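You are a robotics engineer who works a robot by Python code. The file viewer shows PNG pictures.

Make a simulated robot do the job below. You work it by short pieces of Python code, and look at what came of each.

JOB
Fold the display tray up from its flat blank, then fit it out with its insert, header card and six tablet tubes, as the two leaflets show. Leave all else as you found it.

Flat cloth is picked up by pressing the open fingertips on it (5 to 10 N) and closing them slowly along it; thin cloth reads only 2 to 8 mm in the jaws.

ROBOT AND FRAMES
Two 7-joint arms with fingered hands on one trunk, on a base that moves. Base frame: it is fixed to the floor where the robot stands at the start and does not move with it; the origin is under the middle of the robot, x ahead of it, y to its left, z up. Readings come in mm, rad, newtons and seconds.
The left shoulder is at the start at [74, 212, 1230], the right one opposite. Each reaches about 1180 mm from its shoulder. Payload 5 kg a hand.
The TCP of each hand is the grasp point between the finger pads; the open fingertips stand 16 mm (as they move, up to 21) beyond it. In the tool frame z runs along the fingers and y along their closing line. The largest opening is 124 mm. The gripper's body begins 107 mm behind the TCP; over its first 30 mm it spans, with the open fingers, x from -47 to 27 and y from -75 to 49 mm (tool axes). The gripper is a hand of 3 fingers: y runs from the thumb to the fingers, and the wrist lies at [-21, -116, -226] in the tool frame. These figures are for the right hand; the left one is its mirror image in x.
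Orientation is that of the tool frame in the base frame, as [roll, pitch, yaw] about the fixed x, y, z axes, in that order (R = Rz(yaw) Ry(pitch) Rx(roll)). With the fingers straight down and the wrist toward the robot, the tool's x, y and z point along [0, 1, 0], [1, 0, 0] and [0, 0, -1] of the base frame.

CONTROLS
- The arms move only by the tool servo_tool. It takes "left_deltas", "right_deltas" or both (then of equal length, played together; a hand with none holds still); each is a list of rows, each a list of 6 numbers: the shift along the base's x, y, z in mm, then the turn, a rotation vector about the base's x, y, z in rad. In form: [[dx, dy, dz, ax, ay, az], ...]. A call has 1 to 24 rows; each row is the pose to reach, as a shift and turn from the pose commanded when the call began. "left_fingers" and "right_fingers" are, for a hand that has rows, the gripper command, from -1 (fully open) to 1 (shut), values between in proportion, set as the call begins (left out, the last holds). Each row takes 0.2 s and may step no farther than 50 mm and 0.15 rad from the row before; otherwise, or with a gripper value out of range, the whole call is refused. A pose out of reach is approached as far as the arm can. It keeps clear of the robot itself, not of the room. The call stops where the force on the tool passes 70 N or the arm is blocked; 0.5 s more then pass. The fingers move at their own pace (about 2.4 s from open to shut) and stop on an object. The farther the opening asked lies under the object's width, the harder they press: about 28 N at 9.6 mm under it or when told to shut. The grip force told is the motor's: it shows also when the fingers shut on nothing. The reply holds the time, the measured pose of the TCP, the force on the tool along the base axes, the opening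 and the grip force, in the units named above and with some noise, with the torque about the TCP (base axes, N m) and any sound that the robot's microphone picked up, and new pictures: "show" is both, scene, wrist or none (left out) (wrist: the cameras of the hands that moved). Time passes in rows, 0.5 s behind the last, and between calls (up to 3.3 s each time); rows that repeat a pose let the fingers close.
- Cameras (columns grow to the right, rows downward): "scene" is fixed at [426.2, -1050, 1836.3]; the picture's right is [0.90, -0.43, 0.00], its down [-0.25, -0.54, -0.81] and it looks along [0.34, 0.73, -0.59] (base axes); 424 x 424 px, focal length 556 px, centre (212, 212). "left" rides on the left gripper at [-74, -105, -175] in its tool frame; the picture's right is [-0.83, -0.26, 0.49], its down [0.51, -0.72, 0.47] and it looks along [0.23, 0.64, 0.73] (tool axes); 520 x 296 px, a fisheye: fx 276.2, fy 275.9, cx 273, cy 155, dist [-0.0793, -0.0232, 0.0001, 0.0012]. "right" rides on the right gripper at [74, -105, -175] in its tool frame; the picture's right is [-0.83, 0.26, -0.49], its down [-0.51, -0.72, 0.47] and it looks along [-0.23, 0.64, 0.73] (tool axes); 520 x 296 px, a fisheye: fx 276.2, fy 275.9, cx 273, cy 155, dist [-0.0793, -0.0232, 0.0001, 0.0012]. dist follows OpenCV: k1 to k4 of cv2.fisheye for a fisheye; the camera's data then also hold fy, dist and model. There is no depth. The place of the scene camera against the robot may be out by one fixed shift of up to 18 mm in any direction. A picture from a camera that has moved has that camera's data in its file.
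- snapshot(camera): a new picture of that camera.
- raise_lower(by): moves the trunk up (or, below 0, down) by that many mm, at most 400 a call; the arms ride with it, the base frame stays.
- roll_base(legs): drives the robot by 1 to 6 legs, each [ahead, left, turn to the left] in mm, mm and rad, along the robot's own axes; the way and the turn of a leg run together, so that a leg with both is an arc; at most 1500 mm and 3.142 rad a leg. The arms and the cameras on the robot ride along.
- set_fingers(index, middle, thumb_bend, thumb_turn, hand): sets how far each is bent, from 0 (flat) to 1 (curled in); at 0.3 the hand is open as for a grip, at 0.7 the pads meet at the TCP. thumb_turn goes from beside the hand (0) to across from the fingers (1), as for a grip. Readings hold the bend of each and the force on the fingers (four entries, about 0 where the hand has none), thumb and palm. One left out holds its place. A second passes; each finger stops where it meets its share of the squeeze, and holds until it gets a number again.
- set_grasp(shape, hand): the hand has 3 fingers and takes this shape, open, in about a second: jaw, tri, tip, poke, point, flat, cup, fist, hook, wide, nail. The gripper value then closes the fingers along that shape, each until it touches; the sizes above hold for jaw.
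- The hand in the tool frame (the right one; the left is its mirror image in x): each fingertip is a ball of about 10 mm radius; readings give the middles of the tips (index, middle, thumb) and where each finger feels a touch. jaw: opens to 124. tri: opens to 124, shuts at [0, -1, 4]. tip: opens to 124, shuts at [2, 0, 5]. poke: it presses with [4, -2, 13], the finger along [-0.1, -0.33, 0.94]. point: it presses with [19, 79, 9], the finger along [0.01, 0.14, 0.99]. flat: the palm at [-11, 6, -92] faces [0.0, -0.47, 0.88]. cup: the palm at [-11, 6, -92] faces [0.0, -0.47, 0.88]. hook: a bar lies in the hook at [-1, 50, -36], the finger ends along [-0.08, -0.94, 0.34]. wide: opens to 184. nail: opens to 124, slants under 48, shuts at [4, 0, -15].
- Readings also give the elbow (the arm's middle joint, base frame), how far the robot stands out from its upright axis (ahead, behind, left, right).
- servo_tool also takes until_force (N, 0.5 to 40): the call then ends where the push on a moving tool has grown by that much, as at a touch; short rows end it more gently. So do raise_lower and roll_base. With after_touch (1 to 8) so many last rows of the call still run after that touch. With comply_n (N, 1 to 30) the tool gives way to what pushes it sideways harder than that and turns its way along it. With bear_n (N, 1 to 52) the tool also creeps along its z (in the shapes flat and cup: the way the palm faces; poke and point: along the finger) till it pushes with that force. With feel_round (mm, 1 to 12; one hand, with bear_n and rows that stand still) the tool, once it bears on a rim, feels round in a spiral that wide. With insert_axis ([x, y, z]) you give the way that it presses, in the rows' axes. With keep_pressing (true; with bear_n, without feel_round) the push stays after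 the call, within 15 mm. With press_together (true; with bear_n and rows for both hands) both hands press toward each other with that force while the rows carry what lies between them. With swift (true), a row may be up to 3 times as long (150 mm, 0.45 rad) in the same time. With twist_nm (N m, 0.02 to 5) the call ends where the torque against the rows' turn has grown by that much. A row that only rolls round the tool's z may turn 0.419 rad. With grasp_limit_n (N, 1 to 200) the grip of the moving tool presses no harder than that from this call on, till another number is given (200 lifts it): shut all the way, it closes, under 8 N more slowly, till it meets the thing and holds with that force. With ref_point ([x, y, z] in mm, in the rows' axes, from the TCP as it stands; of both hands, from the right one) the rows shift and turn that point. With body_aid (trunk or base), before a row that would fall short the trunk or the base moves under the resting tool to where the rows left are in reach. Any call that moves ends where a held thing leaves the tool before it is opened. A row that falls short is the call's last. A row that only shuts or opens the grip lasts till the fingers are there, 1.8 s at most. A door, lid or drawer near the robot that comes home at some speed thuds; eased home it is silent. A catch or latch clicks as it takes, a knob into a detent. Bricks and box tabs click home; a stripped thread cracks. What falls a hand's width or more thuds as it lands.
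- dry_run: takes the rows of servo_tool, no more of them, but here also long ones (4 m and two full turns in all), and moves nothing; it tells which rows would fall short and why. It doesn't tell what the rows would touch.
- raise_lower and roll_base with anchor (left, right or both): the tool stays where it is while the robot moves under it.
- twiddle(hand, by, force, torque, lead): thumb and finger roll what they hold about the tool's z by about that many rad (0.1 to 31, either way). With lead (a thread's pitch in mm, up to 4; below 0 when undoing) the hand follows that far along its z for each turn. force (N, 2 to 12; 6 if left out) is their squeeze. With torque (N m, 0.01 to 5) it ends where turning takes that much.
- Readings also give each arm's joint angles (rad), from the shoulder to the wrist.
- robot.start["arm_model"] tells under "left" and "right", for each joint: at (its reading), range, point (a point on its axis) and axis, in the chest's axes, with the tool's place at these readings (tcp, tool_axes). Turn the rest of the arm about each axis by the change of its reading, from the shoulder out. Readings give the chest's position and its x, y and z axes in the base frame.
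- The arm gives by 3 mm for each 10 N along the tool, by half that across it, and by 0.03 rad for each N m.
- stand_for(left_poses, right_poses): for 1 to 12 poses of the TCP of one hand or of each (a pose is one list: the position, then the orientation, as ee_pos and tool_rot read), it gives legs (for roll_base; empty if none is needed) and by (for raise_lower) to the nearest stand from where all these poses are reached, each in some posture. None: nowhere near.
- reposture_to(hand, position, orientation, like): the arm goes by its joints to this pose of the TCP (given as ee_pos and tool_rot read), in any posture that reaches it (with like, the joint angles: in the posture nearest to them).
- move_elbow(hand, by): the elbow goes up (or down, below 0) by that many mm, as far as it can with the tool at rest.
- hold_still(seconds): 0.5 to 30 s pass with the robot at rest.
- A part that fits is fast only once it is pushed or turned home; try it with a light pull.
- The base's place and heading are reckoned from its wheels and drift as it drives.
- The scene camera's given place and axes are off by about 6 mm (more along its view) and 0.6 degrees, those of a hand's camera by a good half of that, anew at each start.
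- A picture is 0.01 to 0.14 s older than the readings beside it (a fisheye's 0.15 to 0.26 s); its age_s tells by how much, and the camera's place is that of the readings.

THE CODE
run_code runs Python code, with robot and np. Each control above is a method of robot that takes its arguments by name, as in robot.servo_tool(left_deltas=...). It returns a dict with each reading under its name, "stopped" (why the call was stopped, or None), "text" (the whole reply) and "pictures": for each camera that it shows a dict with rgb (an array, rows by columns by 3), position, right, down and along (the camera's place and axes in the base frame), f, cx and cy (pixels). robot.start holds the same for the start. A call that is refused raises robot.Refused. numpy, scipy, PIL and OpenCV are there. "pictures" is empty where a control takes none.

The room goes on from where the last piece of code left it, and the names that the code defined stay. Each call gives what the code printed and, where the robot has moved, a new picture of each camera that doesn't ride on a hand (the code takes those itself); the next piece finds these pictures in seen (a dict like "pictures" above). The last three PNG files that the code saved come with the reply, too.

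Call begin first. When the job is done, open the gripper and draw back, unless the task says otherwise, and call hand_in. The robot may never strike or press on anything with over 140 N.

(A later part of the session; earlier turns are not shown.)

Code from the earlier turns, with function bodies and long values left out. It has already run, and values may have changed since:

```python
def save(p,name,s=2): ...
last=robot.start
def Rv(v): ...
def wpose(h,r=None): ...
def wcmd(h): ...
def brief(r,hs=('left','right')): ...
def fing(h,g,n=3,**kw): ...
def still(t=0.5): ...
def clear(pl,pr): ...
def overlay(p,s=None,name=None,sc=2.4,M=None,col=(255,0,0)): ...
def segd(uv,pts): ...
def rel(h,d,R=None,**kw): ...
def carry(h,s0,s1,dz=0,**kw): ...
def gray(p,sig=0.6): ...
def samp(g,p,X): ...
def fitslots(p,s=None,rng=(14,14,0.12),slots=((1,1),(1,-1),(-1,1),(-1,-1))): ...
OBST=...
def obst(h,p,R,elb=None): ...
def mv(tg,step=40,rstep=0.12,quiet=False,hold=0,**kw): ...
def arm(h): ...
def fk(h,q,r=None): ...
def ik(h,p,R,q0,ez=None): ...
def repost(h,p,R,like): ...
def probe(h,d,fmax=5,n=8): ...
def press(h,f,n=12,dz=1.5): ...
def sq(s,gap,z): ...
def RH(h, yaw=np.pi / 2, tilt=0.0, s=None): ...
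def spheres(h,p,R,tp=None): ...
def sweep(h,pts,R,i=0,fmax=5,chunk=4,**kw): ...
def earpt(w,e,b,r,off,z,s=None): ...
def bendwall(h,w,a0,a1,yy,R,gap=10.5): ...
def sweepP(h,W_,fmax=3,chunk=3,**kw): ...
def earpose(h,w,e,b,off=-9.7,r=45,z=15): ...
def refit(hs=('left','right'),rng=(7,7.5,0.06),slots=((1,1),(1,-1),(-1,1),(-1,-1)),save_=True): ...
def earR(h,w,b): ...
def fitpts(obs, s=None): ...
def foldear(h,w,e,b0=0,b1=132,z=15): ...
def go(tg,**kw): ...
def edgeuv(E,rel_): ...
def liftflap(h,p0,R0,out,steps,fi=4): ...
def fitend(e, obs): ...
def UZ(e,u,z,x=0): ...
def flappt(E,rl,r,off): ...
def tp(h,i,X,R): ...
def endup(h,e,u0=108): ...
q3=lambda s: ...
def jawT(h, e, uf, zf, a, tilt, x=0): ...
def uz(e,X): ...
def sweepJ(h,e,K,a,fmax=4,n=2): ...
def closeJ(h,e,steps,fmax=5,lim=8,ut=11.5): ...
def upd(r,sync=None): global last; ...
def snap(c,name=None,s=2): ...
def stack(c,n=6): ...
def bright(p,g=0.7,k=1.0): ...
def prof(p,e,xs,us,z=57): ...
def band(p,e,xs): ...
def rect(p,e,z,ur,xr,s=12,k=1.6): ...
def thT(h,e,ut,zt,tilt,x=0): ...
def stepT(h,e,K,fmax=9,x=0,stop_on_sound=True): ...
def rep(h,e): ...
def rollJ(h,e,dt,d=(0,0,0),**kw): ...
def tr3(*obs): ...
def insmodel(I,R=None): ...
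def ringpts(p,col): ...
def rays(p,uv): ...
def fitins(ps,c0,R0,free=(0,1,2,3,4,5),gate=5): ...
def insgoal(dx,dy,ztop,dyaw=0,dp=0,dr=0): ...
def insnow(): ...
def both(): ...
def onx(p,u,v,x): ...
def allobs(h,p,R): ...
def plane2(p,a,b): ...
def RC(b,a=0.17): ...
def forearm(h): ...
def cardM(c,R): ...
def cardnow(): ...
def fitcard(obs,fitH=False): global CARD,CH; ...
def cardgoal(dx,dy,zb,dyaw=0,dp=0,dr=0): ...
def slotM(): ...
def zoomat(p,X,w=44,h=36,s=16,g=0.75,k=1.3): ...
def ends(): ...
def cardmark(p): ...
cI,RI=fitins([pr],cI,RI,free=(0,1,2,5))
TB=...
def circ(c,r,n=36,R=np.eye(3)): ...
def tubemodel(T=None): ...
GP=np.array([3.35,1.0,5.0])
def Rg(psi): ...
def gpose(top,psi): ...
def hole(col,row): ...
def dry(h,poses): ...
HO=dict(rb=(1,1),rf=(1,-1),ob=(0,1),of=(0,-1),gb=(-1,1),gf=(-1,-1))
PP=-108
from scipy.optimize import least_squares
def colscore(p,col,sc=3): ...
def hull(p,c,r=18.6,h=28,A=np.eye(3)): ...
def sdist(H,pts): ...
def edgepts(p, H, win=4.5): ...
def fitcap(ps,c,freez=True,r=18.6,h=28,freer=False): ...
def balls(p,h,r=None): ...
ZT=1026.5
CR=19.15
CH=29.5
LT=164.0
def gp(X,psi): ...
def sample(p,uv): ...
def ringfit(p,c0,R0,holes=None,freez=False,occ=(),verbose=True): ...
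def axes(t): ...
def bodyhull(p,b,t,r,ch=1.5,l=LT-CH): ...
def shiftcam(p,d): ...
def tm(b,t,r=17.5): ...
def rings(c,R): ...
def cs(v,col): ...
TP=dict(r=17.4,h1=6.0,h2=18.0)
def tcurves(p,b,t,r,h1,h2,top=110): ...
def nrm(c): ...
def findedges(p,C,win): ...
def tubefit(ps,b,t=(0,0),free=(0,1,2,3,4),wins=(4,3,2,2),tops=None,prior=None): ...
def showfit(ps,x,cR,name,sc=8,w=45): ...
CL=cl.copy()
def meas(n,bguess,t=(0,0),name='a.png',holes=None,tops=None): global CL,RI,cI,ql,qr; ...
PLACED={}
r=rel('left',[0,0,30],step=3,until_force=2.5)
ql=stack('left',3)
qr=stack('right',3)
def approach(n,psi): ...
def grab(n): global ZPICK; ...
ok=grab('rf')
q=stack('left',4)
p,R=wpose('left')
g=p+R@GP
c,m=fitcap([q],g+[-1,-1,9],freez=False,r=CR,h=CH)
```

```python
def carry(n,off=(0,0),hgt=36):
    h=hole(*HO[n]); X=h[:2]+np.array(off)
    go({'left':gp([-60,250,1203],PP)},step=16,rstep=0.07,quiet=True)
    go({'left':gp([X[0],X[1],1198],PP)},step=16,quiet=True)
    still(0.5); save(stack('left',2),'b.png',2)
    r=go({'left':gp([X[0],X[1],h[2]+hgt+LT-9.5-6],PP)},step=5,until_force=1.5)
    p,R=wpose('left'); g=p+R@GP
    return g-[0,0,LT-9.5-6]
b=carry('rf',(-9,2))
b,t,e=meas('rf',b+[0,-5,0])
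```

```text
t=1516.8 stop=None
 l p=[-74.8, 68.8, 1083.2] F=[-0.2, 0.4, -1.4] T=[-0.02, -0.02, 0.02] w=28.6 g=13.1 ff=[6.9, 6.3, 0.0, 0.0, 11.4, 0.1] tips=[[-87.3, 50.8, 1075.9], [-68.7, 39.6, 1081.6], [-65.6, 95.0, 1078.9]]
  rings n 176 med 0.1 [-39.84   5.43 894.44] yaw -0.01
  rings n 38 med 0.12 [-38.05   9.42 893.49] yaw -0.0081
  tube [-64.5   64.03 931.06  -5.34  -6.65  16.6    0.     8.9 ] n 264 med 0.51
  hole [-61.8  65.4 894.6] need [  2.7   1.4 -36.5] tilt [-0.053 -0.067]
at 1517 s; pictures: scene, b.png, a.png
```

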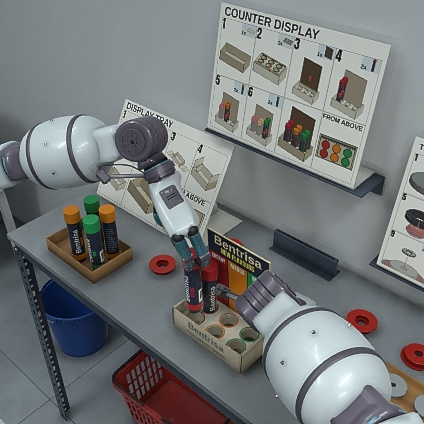

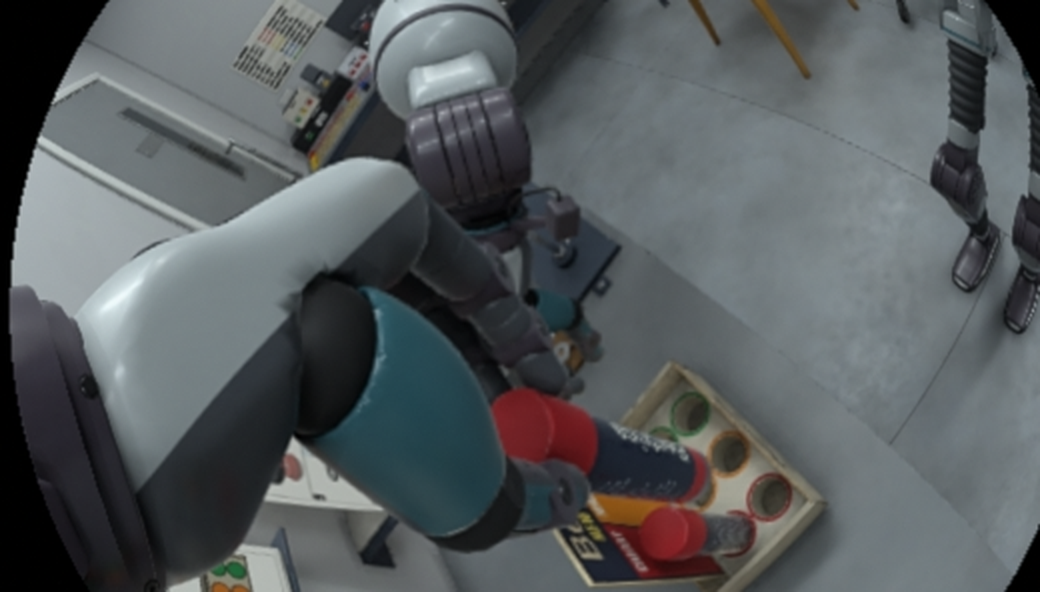

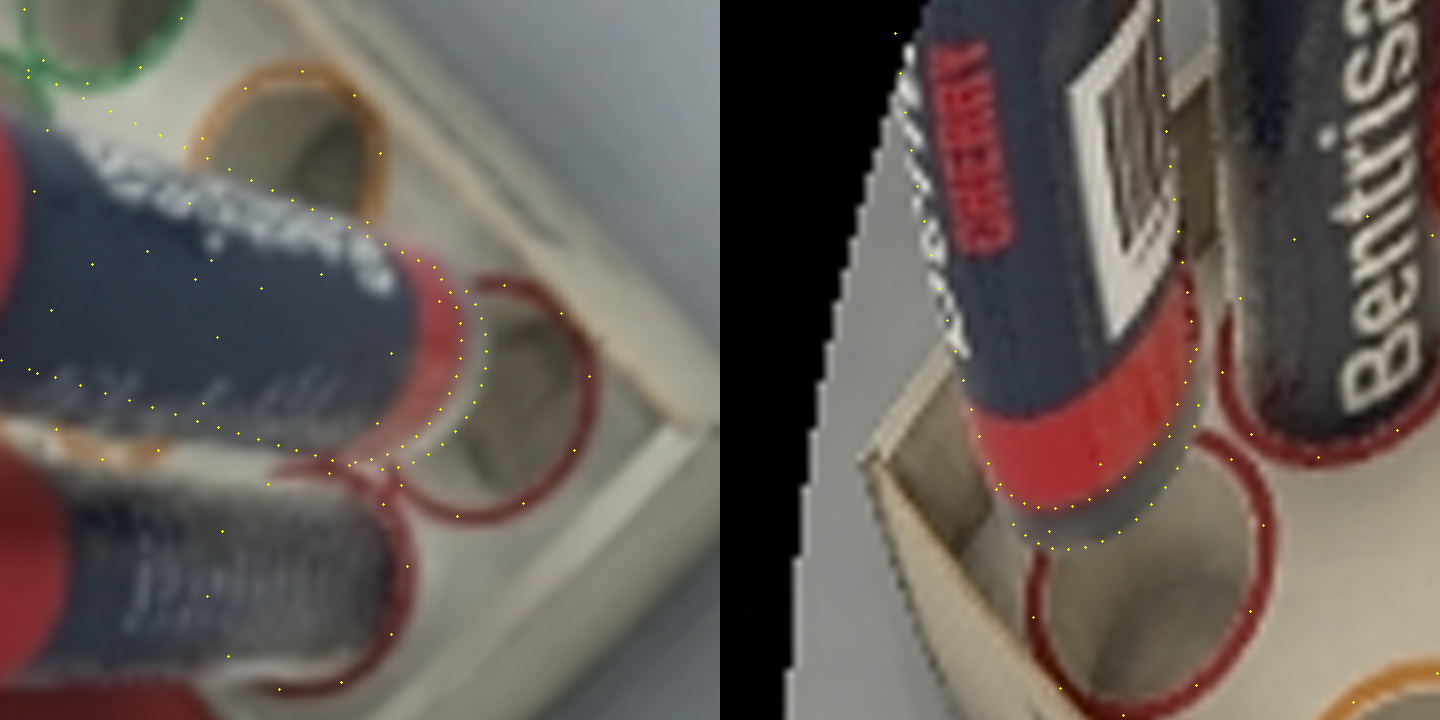

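```python
def tubefit2(ps,b,cap,wins=(3.5,2.5,2,2),top=70):
    b=np.array(b,float); b0=b.copy()
    tl=lambda b:(cap-b)[:2]/(cap-b)[2]
    cv=lambda p,b: tcurves(p,b,tl(b),TP['r'],0,TP['h2'],top=top)
    for win in wins:
        E=[findedges(p,cv(p,b),win) for p in ps]
        def f(y):
            res=[]
            for p,e in zip(ps,E):
                for c,(pt,n,ok) in zip(cv(p,y),e): res.append((((c-pt)*n).sum(1))[ok])
            return np.concatenate(res+[(y-b0)*0.05])
        s=least_squares(f,b,loss='cauchy',f_scale=0.5); b=s.x
    print('  tube',b.round(2),'n',len(s.fun),'med',np.median(np.abs(s.fun)).round(2))
    return np.r_[b,tl(b)*100,TP['r'],0,TP['h2']]
def meas(n,bguess,t=(0,0),name='a.png',holes=None,new=True):
    global cI,RI,CL,ql,qr,CAP
    if new: still(0.5); ql=stack('left',4); qr=stack('right',4)
    d=CL-cI
    cr,Rr=ringfit(qr,cI,RI,occ=[bodyhull(qr,bguess-[0,0,4],t,19)]+[bodyhull(qr,b,(0,0),17,l=LT-32) for b in PLACED.values()],holes=holes)
    cl,Rl=ringfit(ql,CL,Rr,occ=[bodyhull(ql,bguess+d-[0,0,4],t,19)]+[bodyhull(ql,b+d,(0,0),17.5,l=LT-32) for b in PLACED.values()],freez=False,holes=holes)
    cI,RI,CL=cr,Rr,cl; QL=shiftcam(ql,cr-cl)
    p,R=wpose('left'); g=p+R@GP
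    c,m=fitcap([ql],g+[1,1,ZT-(ZPICK+(Rg(0)@GP)[2])-1.0],freez=False,r=CR,h=CH); CAP=c[:3]+cr-cl; print('  cap',CAP.round(1),m,'rel grip',(c[:3]-g).round(1))
    x=tubefit2([QL,qr],bguess,CAP); showfit([QL,qr],x,(cr,Rr),name)
    h=hole(*HO[n]); e=h-x[:3]; print('  hole',h.round(1),'need',e.round(1),'tilt',(x[3:5]/100).round(3))
    return x[:3],x[3:5]/100,e
CL[2]=893.0
b,t,e=meas('rf',b,new=False)
```

```text
rings n 180 med 0.1 [-39.83   5.42 894.44] yaw -0.0102
  rings n 59 med 0.1 [-38.08   9.15 893.  ] yaw -0.0115
  cap [ -69.2   67.7 1090.6] 0.23 rel grip [ 3.7  5.  10.3]
  tube [-64.73  62.77 930.55] n 283 med 0.58
  hole [-61.8  65.4 894.6] need [  3.    2.7 -36. ] tilt [-0.028  0.031]
at 1517 s; pictures: a.png
```

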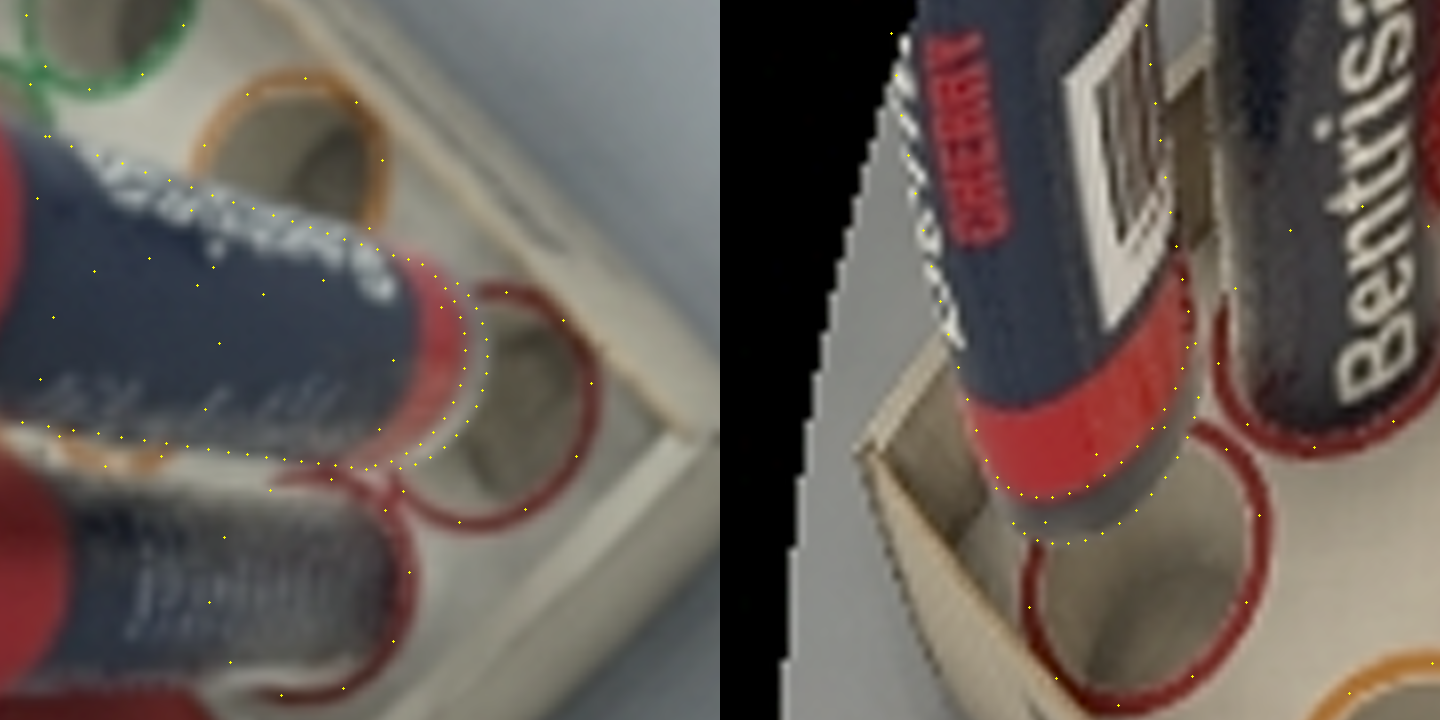

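```python
def align(n,b,t,hgt,kt=0.8):
    p,R=wcmd('left'); p0=wpose('left')[0]
    w=np.array([t[1],-t[0],0])*kt if np.linalg.norm(t)>0.016 else np.zeros(3)
    Q=Rv(w); tgt=hole(*HO[n])+[0,0,hgt]
    pn=tgt+Q@(p0-b)+(p-p0)
    r=go({'left':(pn,Q@R)},step=3,rstep=0.01,until_force=1.5,quiet=True,minobs=3)
    if r['stopped']: brief(r,['left'])
    return tgt+(wpose('left')[0]-(pn-(p-p0)))*0.5,np.array(t)*(1-kt if w.any() else 1)
b,t=align('rf',b,t,12)
b,t,e=meas('rf',b,t); brief(last,['left'])
```

```text
rings n 163 med 0.09 [-39.91   5.45 894.44] yaw -0.0094
  rings n 44 med 0.14 [-38.76  10.08 893.  ] yaw -0.0133
  cap [ -63.    65.8 1066.1] 0.18 rel grip [ 3.6  5.6 10.3]
  tube [-62.34  63.58 906.47] n 282 med 0.6
  hole [-61.9  65.5 894.6] need [  0.4   1.9 -11.9] tilt [-0.004  0.014]
t=1519.9 stop=None
 l p=[-69.2, 67.0, 1058.6] F=[-0.5, -0.8, -1.1] T=[0.03, -0.0, 0.0] w=28.4 g=12.4 ff=[7.1, 6.1, 0.0, 0.1, 10.9, 0.0] tips=[[-83.6, 48.7, 1051.6], [-61.7, 38.5, 1056.2], [-61.2, 92.5, 1054.6]]
at 1520 s; pictures: scene, a.png
```

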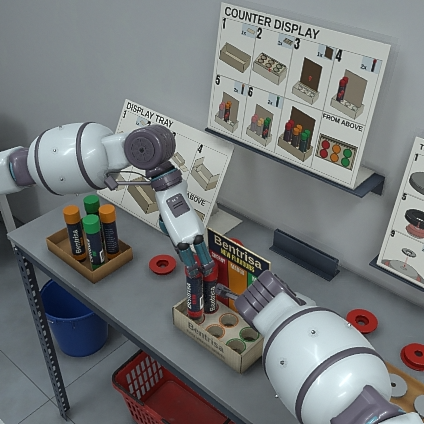

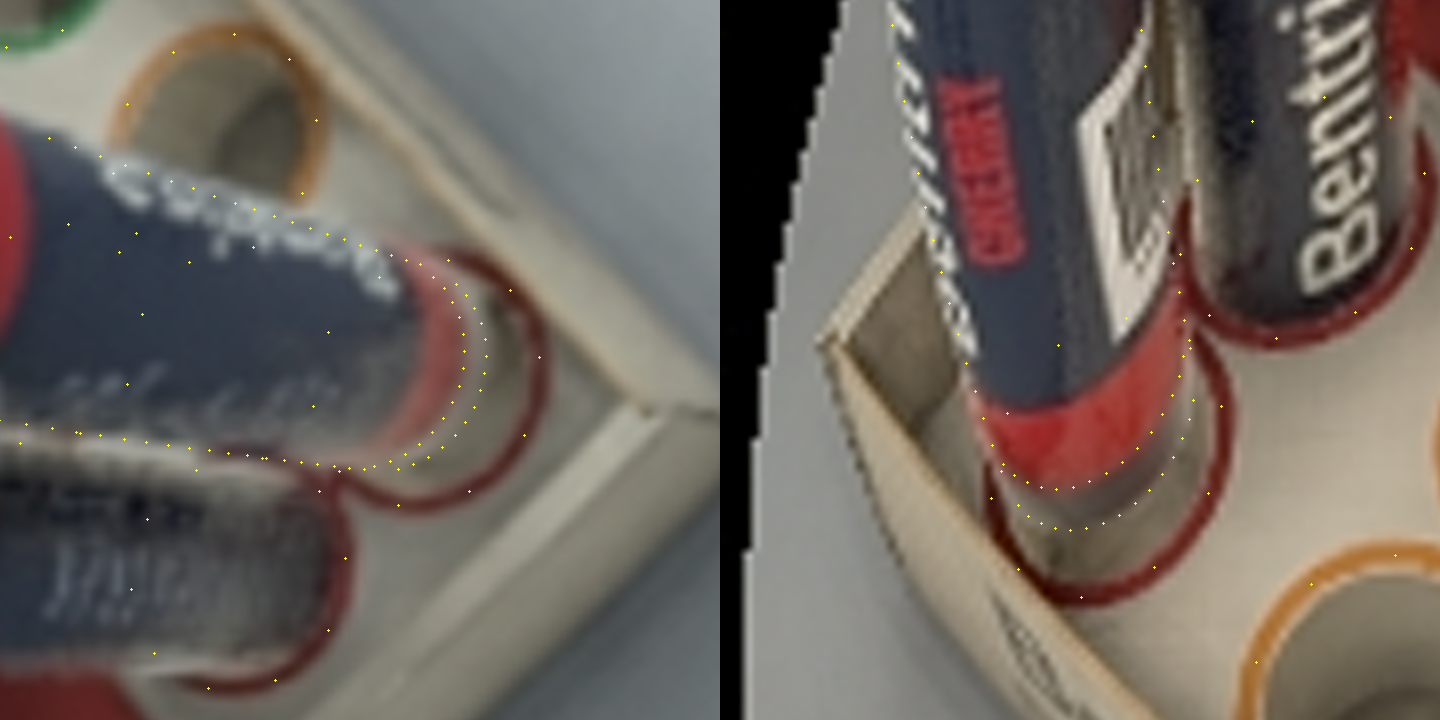

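```python
b,t=align('rf',b,t,9)
b,t,e=meas('rf',b,t)
def insert(n):
    z0=wpose('left')[0][2]; zf=ZPICK-1.4
    r=rel('left',[0,0,zf-z0-5],step=1.5,until_force=2.2,minobs=3,quiet=True)
    r=still(1.0); brief(r,['left']); z=wpose('left')[0][2]; print('depth short by',round(z-zf,1))
    save(stack('right',3),'c.png',2)
    return z-zf
if np.linalg.norm(e[:2])<1.6: sh=insert('rf')
```

```text
rings n 165 med 0.09 [-39.93   5.53 894.44] yaw -0.0093
  rings n 48 med 0.19 [-39.1   12.04 893.  ] yaw -0.0056
  cap [ -61.8   68.1 1063.6] 0.24 rel grip [ 3.6  5.8 10.3]
  tube [-59.57  70.85 899.5 ] n 281 med 0.67
  hole [-61.9  65.5 894.6] need [-2.4 -5.3 -4.9] tilt [-0.013 -0.017]
at 1521 s; pictures: scene, a.png
```

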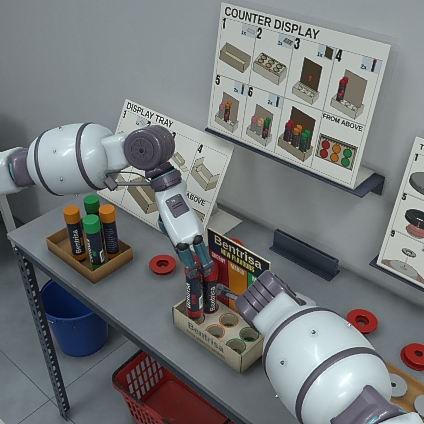

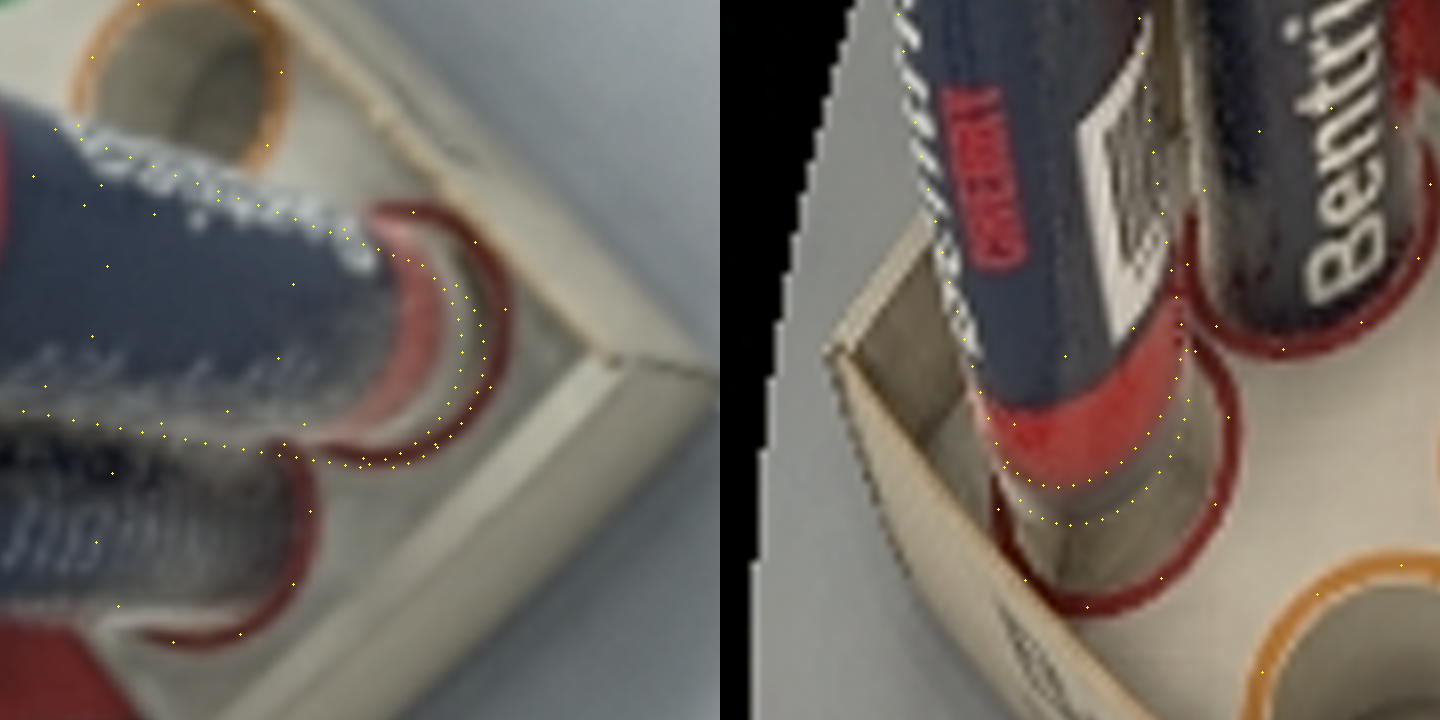

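```python
QL=shiftcam(ql,cI-CL)
for g0 in (CAP+[0.66,-2.2,-159.6],CAP+[-0.5,-1,-159.6]):
    x=tubefit2([QL,qr],g0,CAP,wins=(1.75,1.5,1.5)); print(hole(1,-1)-x[:3])
showfit([QL,qr],x,(cI,RI),'a.png')
```

```text
tube [-61.3   67.5  904.13] n 278 med 0.5
[-0.62413837 -1.96958058 -9.57499218]
  tube [-61.95  67.47 904.61] n 278 med 0.5
[  0.03151839  -1.93423221 -10.05247097]
at 1521 s; pictures: a.png
```

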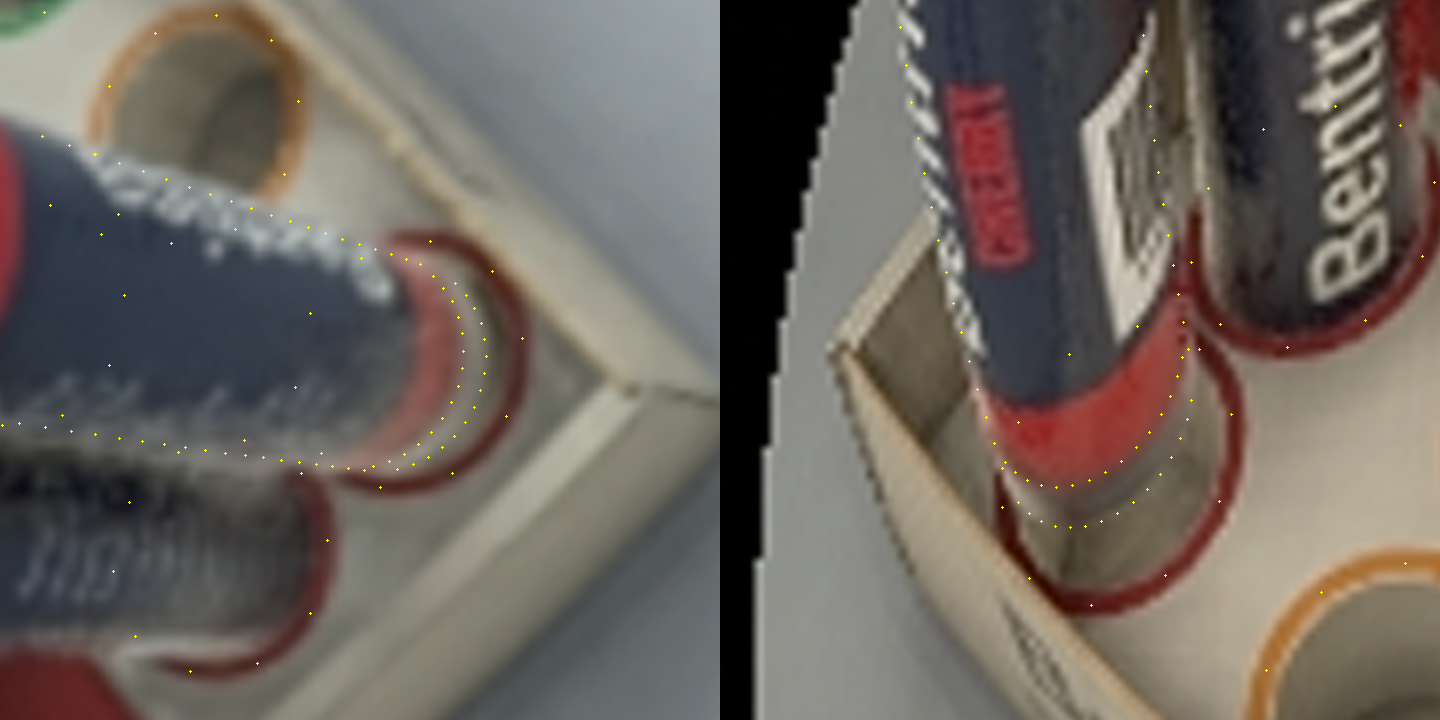

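```python
rel('left',[0,-0.8,-2],step=1,until_force=1.5,quiet=True,minobs=3)
sh=insert('rf')
save(stack('left',3),'a.png',2)
ringfit(stack('right',3),cI,RI,holes=[(0,1),(0,-1),(-1,1),(-1,-1)])
```

```text
[msg] 1528.6 stopped in row 3 (left hand): the force on the tool changed by as much as was asked; the commanded pose now lies on the row's line, as far along as the tool got
  >> stopped in row 3 (left hand): the force on the tool changed by as much as was asked; the commanded pose now lies on the row's line, as far along as the tool got
t=1529.6 stop=None
 l p=[-69.1, 71.4, 1016.6] F=[0.2, 0.3, -1.0] T=[-0.01, 0.03, 0.01] w=28.9 g=12.8 ff=[6.5, 5.8, 0.0, 0.0, 11.1, 0.0] tips=[[-82.6, 53.8, 1009.3], [-60.4, 43.3, 1014.3], [-61.5, 97.5, 1012.2]]
depth short by -1.3
  rings n 154 med 0.09 [-39.88   5.46 894.44] yaw -0.0094
at 1530 s; pictures: scene, c.png, a.png
```

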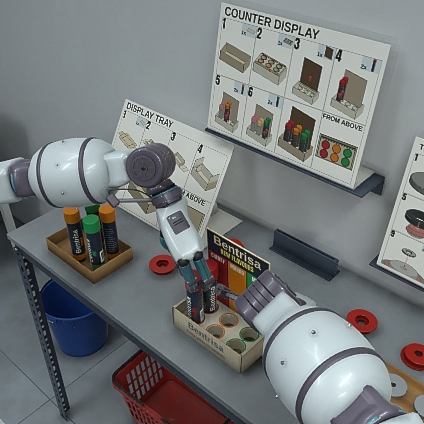

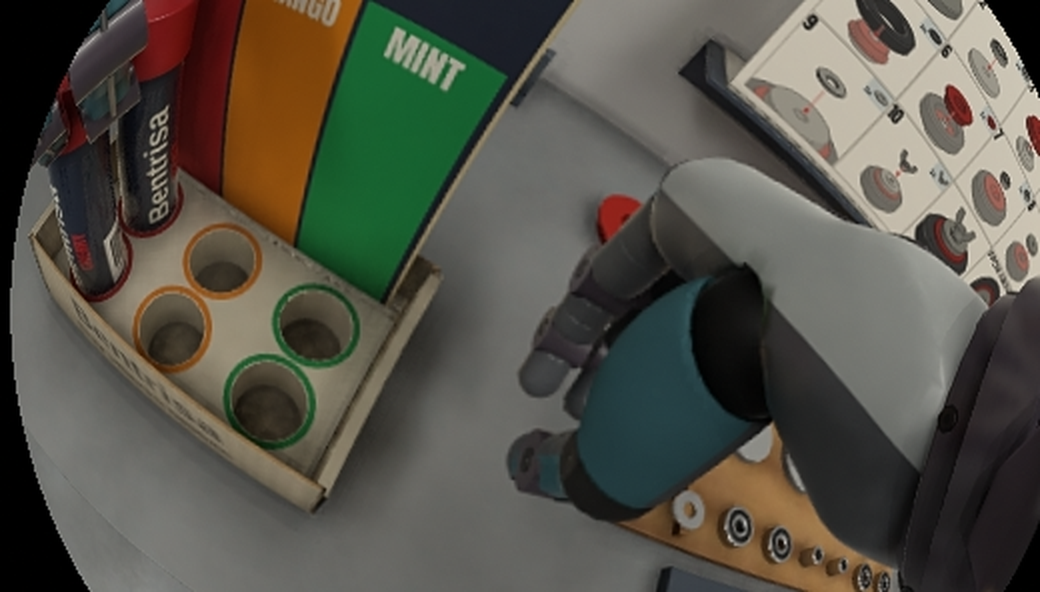

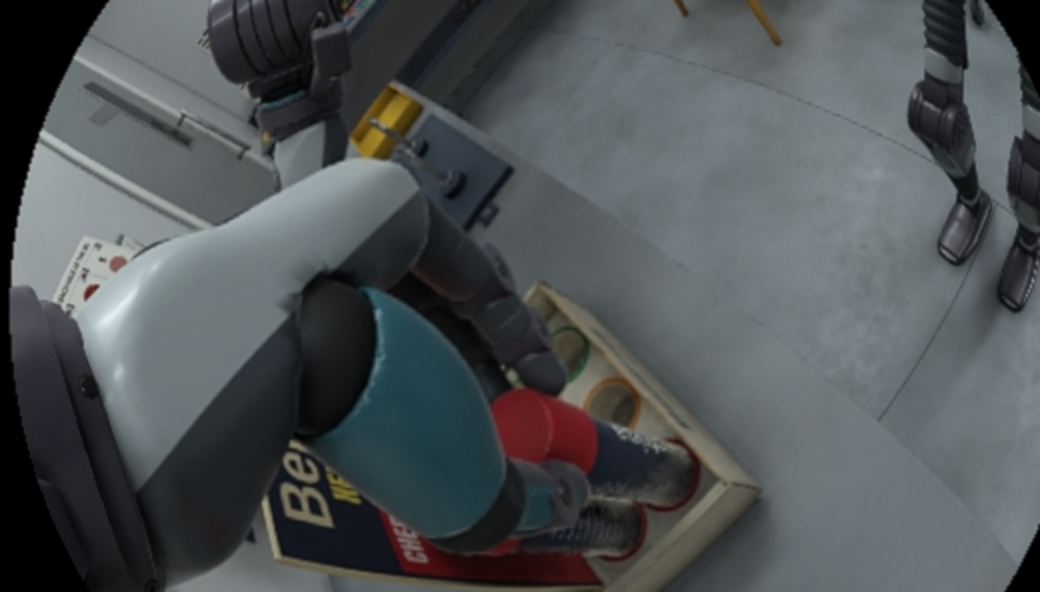

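```python
def release(n,g=0.31):
    fing('left',g,5); still(0.5); brief(last,['left'])
    r=rel('left',[0,0,30],step=3,until_force=2.5,minobs=3,quiet=True)
    if r['stopped']: brief(r,['left']); return False
    rel('left',[-8,0,90],step=12,quiet=True,minobs=3)
    PLACED[n]=hole(*HO[n]); still(0.5)
    save(stack('left',3),'b.png',2); save(stack('right',3),'c.png',2); return True
if release('rf'): approach('ob',-45)
```

```text
t=1532.0 stop=None
 l p=[-69.1, 71.4, 1016.6] F=[-0.8, -0.0, -0.2] T=[0.01, -0.01, 0.01] w=41.8 g=0.0 ff=[0.1, 0.0, 0.0, 0.0, 0.0, 0.0] tips=[[-85.6, 43.9, 1010.0], [-62.7, 36.9, 1014.0], [-58.6, 101.9, 1013.2]]
cap [ -37.22  392.84 1026.5 ] 0.28 grip [ -38.5  392.3 1043.7] err [1.3 0.5]
cap [ -36.82  390.6  1026.5 ] 0.23 grip [ -36.5  394.1 1043.4] err [-0.3 -3.5]
cap [ -37.38  392.82 1026.5 ] 0.26 grip [ -36.6  390.5 1045.4] err [-0.7  2.3]
t=1548.0 stop=None
 l p=[-40.4, 388.1, 1049.6] F=[0.4, -0.5, -0.5] T=[0.03, 0.03, -0.01] w=47.3 g=0.0 ff=[0.1, 0.0, 0.1, 0.0, 0.1, 0.0] tips=[[-22.1, 358.7, 1041.9], [-3.7, 375.3, 1047.8], [-65.0, 413.6, 1045.1]]
left [1.684, 1.306, -1.126, 1.953, 1.442, -1.044, -0.211] [-516.  677. 1213.] (175.61429730722003, 'tip1', 'tent2')
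at 1548 s; pictures: scene, b.png, c.png, a.png
```

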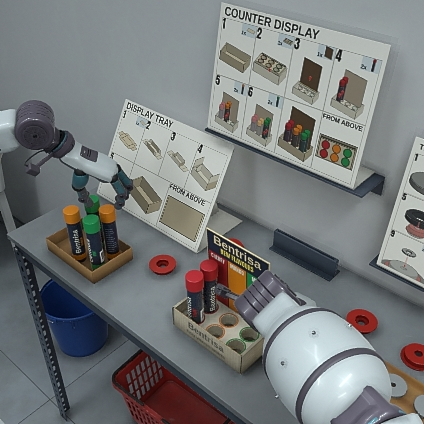

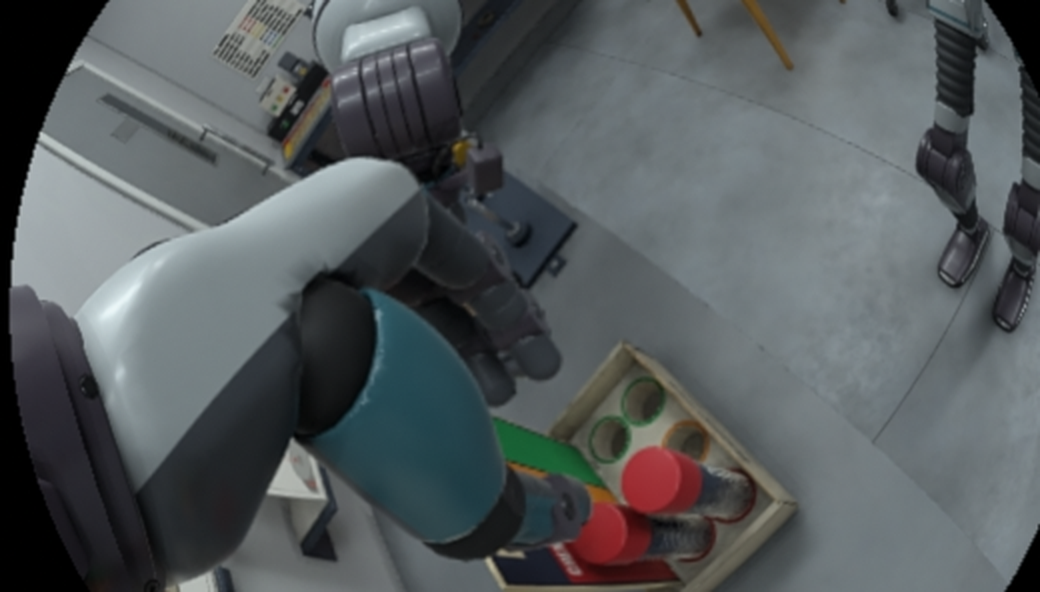

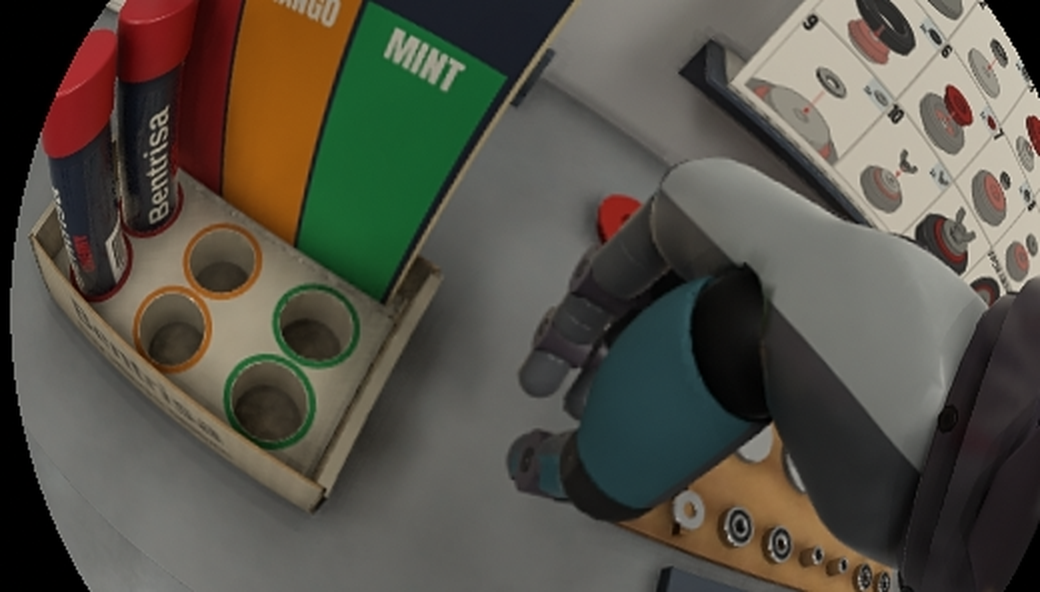

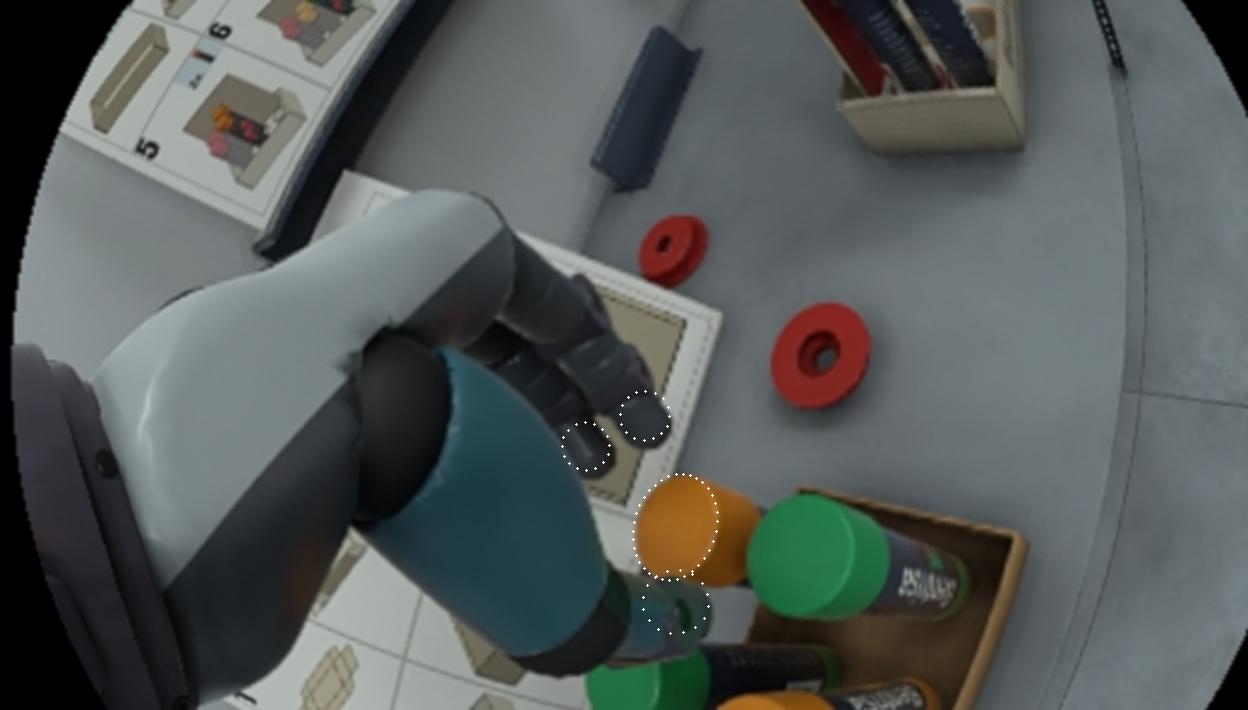

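```python
def nudge(d):
    ob=OBST.pop('tubes',None)
    try:
        rel('left',d,step=2,quiet=True); still(0.5)
    finally:
        if ob: OBST['tubes']=ob
def caperr(n):
    q=stack('left',4); c,m=fitcap([q],TB[n],freez=False,r=CR,h=CH); p,R=wpose('left'); g=p+R@GP; e=np.r_[c[:2]-g[:2],0]
    print('cap',c[:3],m,'grip',g.round(1),'err',e.round(1),'tool',(R.T@e).round(1)); return e
nudge([0.4,1.0,-5]); e=caperr('ob')
if np.linalg.norm(e)<3.5: print(grab('ob'))
```

```text
cap [ -36.93  392.43 1026.5 ] 0.28 grip [ -35.7  391.2 1039.8] err [-1.2  1.3  0. ] tool [ 0.  -1.7  0. ]
t=1551.7 stop=None
 l p=[-41.1, 390.1, 1018.3] F=[-0.6, 0.0, -0.4] T=[0.01, -0.0, -0.03] w=47.3 g=0.0 ff=[0.0, 0.0, 0.0, 0.0, 0.0, 0.1] tips=[[-22.8, 360.7, 1010.6], [-4.4, 377.3, 1016.5], [-65.7, 415.6, 1013.8]]
t=1556.2 stop=None
 l p=[-40.8, 390.1, 1017.8] F=[0.5, 1.2, 0.7] T=[-0.01, 0.01, 0.0] w=31.9 g=9.1 ff=[4.9, 2.9, 0.0, 0.0, 8.3, 0.1] tips=[[-28.7, 367.4, 1011.4], [-10.0, 382.8, 1017.1], [-57.8, 409.5, 1013.8]]
t=1558.6 stop=None
 l p=[-40.0, 388.8, 1034.8] F=[0.1, 0.1, -1.5] T=[0.05, -0.01, 0.02] w=32.1 g=12.9 ff=[7.0, 5.3, 0.0, 0.0, 11.2, 0.0] tips=[[-27.5, 366.3, 1028.2], [-9.4, 381.1, 1032.8], [-57.2, 407.6, 1032.5]]
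t=1562.9 stop=None
 l p=[-39.8, 388.4, 1203.2] F=[-0.7, 1.0, -1.9] T=[-0.01, -0.03, -0.04] w=32.1 g=12.9 ff=[7.0, 5.3, 0.0, 0.0, 11.3, 0.0] tips=[[-27.2, 365.9, 1196.6], [-9.2, 380.7, 1201.3], [-56.9, 407.1, 1200.9]]
True
at 1563 s; pictures: scene, a.png, b.png
```

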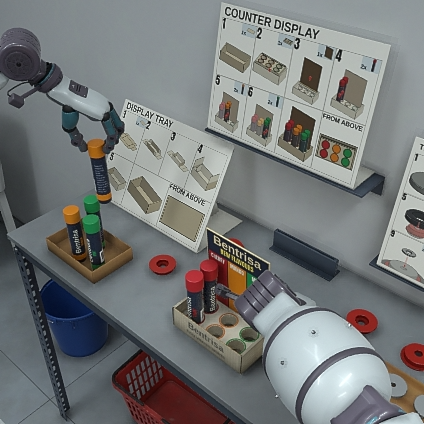

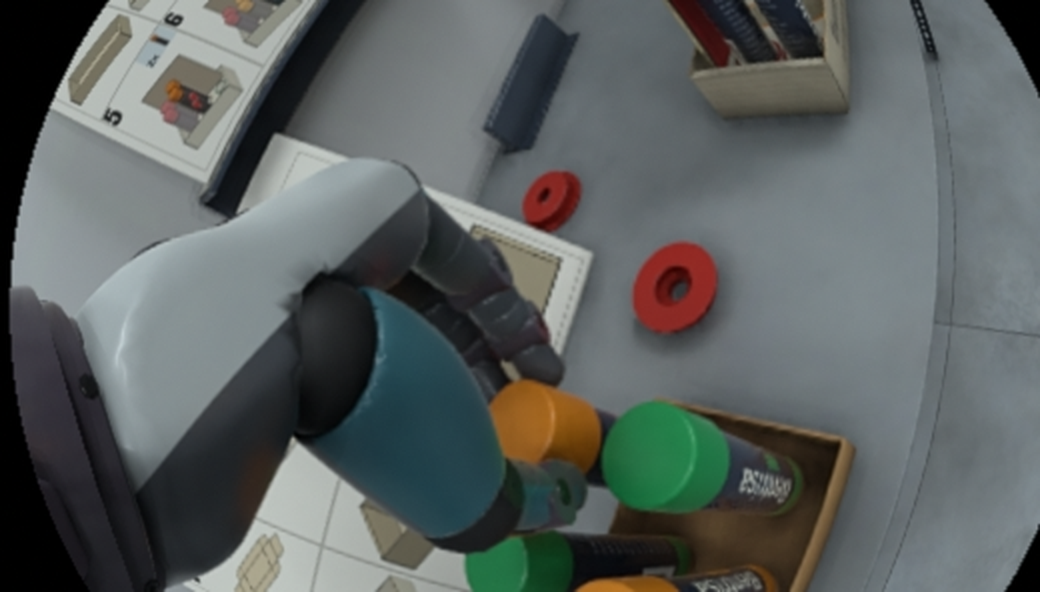

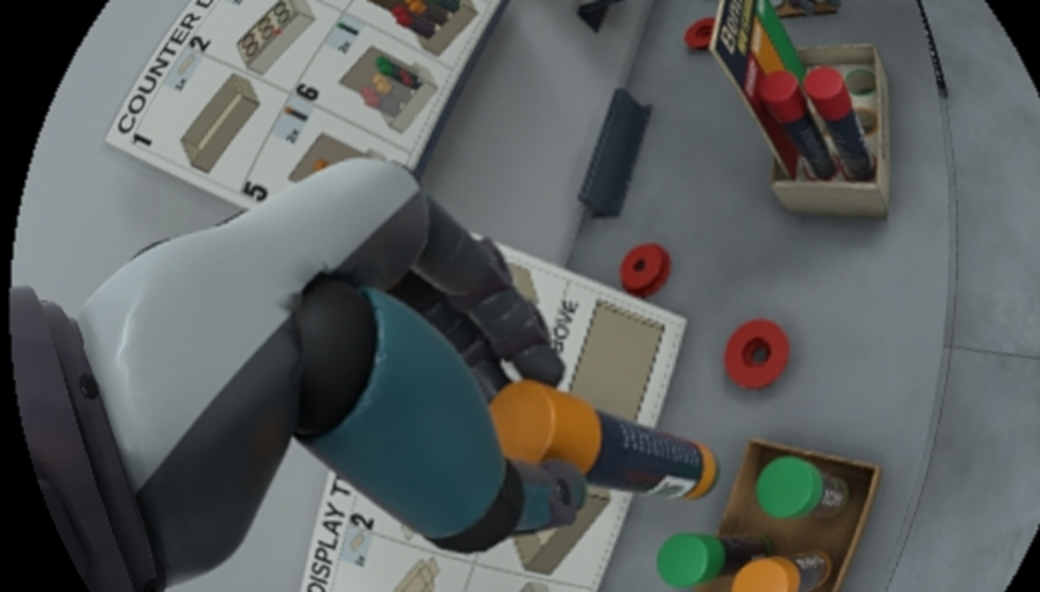

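```python
def inhand():
    global FOOT_T,CAP_T
    still(0.5); q=stack('left',5); p,R=wpose('left'); g=p+R@GP
    hz=ZT-(ZPICK+(Rg(0)@GP)[2])-1.0
    c,m=fitcap([q],g+[0,0,hz],freez=False,r=CR,h=CH); cap=c[:3]
    best=None
    for dx in (-4,0,4):
        for dy in (-4,0,4):
            b=cap+[dx,dy,-159.5]
            cv=lambda y: tcurves(q,np.r_[y,b[2]],(cap[:2]-y)/159.5,TP['r'],0,TP['h2'],top=90)
            y=b[:2].copy()
            for win in (3,2,2):
                E=findedges(q,cv(y),win)
                s=least_squares(lambda y:np.concatenate([(((c_-pt)*n).sum(1))[ok] for c_,(pt,n,ok) in zip(cv(y),E)]),y,loss='cauchy',f_scale=0.5); y=s.x
            sc=(np.abs(s.fun)<0.5).sum()
            if best is None or sc>best[0]: best=(sc,np.r_[y,b[2]])
    b=best[1]; print('inhand cap-grip',(cap-g).round(1),m,'foot-cap',(b-cap).round(1),'inliers',best[0])
    FOOT_T=R.T@(b-p); CAP_T=R.T@(cap-p)
    showfit([q],np.r_[b,(cap-b)[:2]/1.595,TP['r'],0,TP['h2']],(cI,RI),'b.png',sc=6,w=60)
def meas2(n,name='a.png',holes=None,lholes=None):
    global cI,RI,CL,ql,qr
    still(0.5); ql=stack('left',4); qr=stack('right',4); p,R=wpose('left')
    fl=p+R@FOOT_T; cl_=p+R@CAP_T; t=(cl_-fl)[:2]/159.5; d=CL-cI
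    cr,Rr=ringfit(qr,cI,RI,occ=[bodyhull(qr,fl-d-[0,0,4],t,19)]+[bodyhull(qr,b,(0,0),17,l=LT-32) for b in PLACED.values()],holes=holes)
    try:
        cl,Rl=ringfit(ql,CL,Rr,occ=[bodyhull(ql,fl-[0,0,4],t,19)]+[bodyhull(ql,b+d,(0,0),19.5,l=LT-32) for b in PLACED.values()],holes=lholes)
    except Exception as ex: print('no left rings'); cl=cr+d
    cI,RI,CL=cr,Rr,cl; bl=fl+cr-cl; zf=p[2]-ZPICK+867.3
    best=None
    for dx in (-3,0,3):
        for dy in (-3,0,3):
            y=bl[:2]+[dx,dy]; cv=lambda y: tcurves(qr,np.r_[y,zf],t,TP['r']+0.2,0,TP['h2'],top=60)
            for win in (2.5,2,1.75):
                E=findedges(qr,cv(y),win)
                s=least_squares(lambda y:np.concatenate([(((c_-pt)*n_).sum(1))[ok] for c_,(pt,n_,ok) in zip(cv(y),E)]),y,loss='cauchy',f_scale=0.5); y=s.x
            sc=(np.abs(s.fun)<0.5).sum()
            if best is None or sc>best[0]: best=(sc,np.r_[y,zf])
    br=best[1]; h=hole(*HO[n])
    print('  need left',(h-bl).round(1),'need right',(h-br).round(1),'inl',best[0],'tilt',t.round(3))
    # lateral of each camera counts fully, its along-view part weakly
    A=[];B=[]
    for cam,bb,wa in ((ql,bl,0.25),(qr,br,0.6)):
        u=(h-np.array(cam['position']))[:2]; u/=np.linalg.norm(u); v=np.array([-u[1],u[0]])
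        A+=[v,u*wa]; B+=[v@bb[:2],wa*u@bb[:2]]
    b=np.r_[np.linalg.lstsq(np.array(A),np.array(B),rcond=None)[0],zf]
    showfit([shiftcam(ql,cr-cl),qr],np.r_[b,t*100,TP['r'],0,TP['h2']],(cr,Rr),name)
    print('  need',(h-b).round(1)); return b,t,h-b
inhand()
rel('right',[0,-45,0],step=8,quiet=True)
h=hole(0,1)
go({'left':gp([-60,250,1203],PP)},step=16,rstep=0.07,quiet=True)
go({'left':gp([h[0]-8,h[1]-6,1198],PP)},step=16,quiet=True)
r=go({'left':gp([h[0]-6,h[1]-3,h[2]+36+LT-9.5-6],PP)},step=5,until_force=1.5,minobs=3)
cI,RI=ringfit(stack('right',3),cI,RI,holes=[(0,-1),(-1,1),(-1,-1)])
b,t,e=meas2('ob'); print(clear(wcmd('left'),wcmd('right')))
```

```text
inhand cap-grip [-5.   2.1 11.9] 0.23 foot-cap [   3.7   -1.4 -159.5] inliers 94
t=1577.8 stop=None
 l p=[-27.0, 4.2, 1082.6] F=[-0.5, -0.2, -1.6] T=[0.02, 0.01, 0.02] w=31.6 g=12.6 ff=[6.3, 4.5, 0.0, 0.1, 10.3, 0.0] tips=[[-42.2, -17.0, 1076.3], [-19.0, -25.3, 1080.7], [-18.4, 28.7, 1079.7]]
  rings n 117 med 0.2 [-40.15   5.2  894.44] yaw -0.0071
  rings n 134 med 0.23 [-39.99   5.17 894.44] yaw -0.0085
  rings n 78 med 0.1 [-38.53   9.76 893.  ] yaw -0.01
  need left [  6.6   6.2 -38. ] need right [  6.2   7.3 -37.8] inl 80 tilt [-0.007  0.026]
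  need [  6.1   7.1 -37.8]
(np.float64(75.01196723139594), 'mid0', 'cam')
at 1578 s; pictures: scene, b.png, a.png
```

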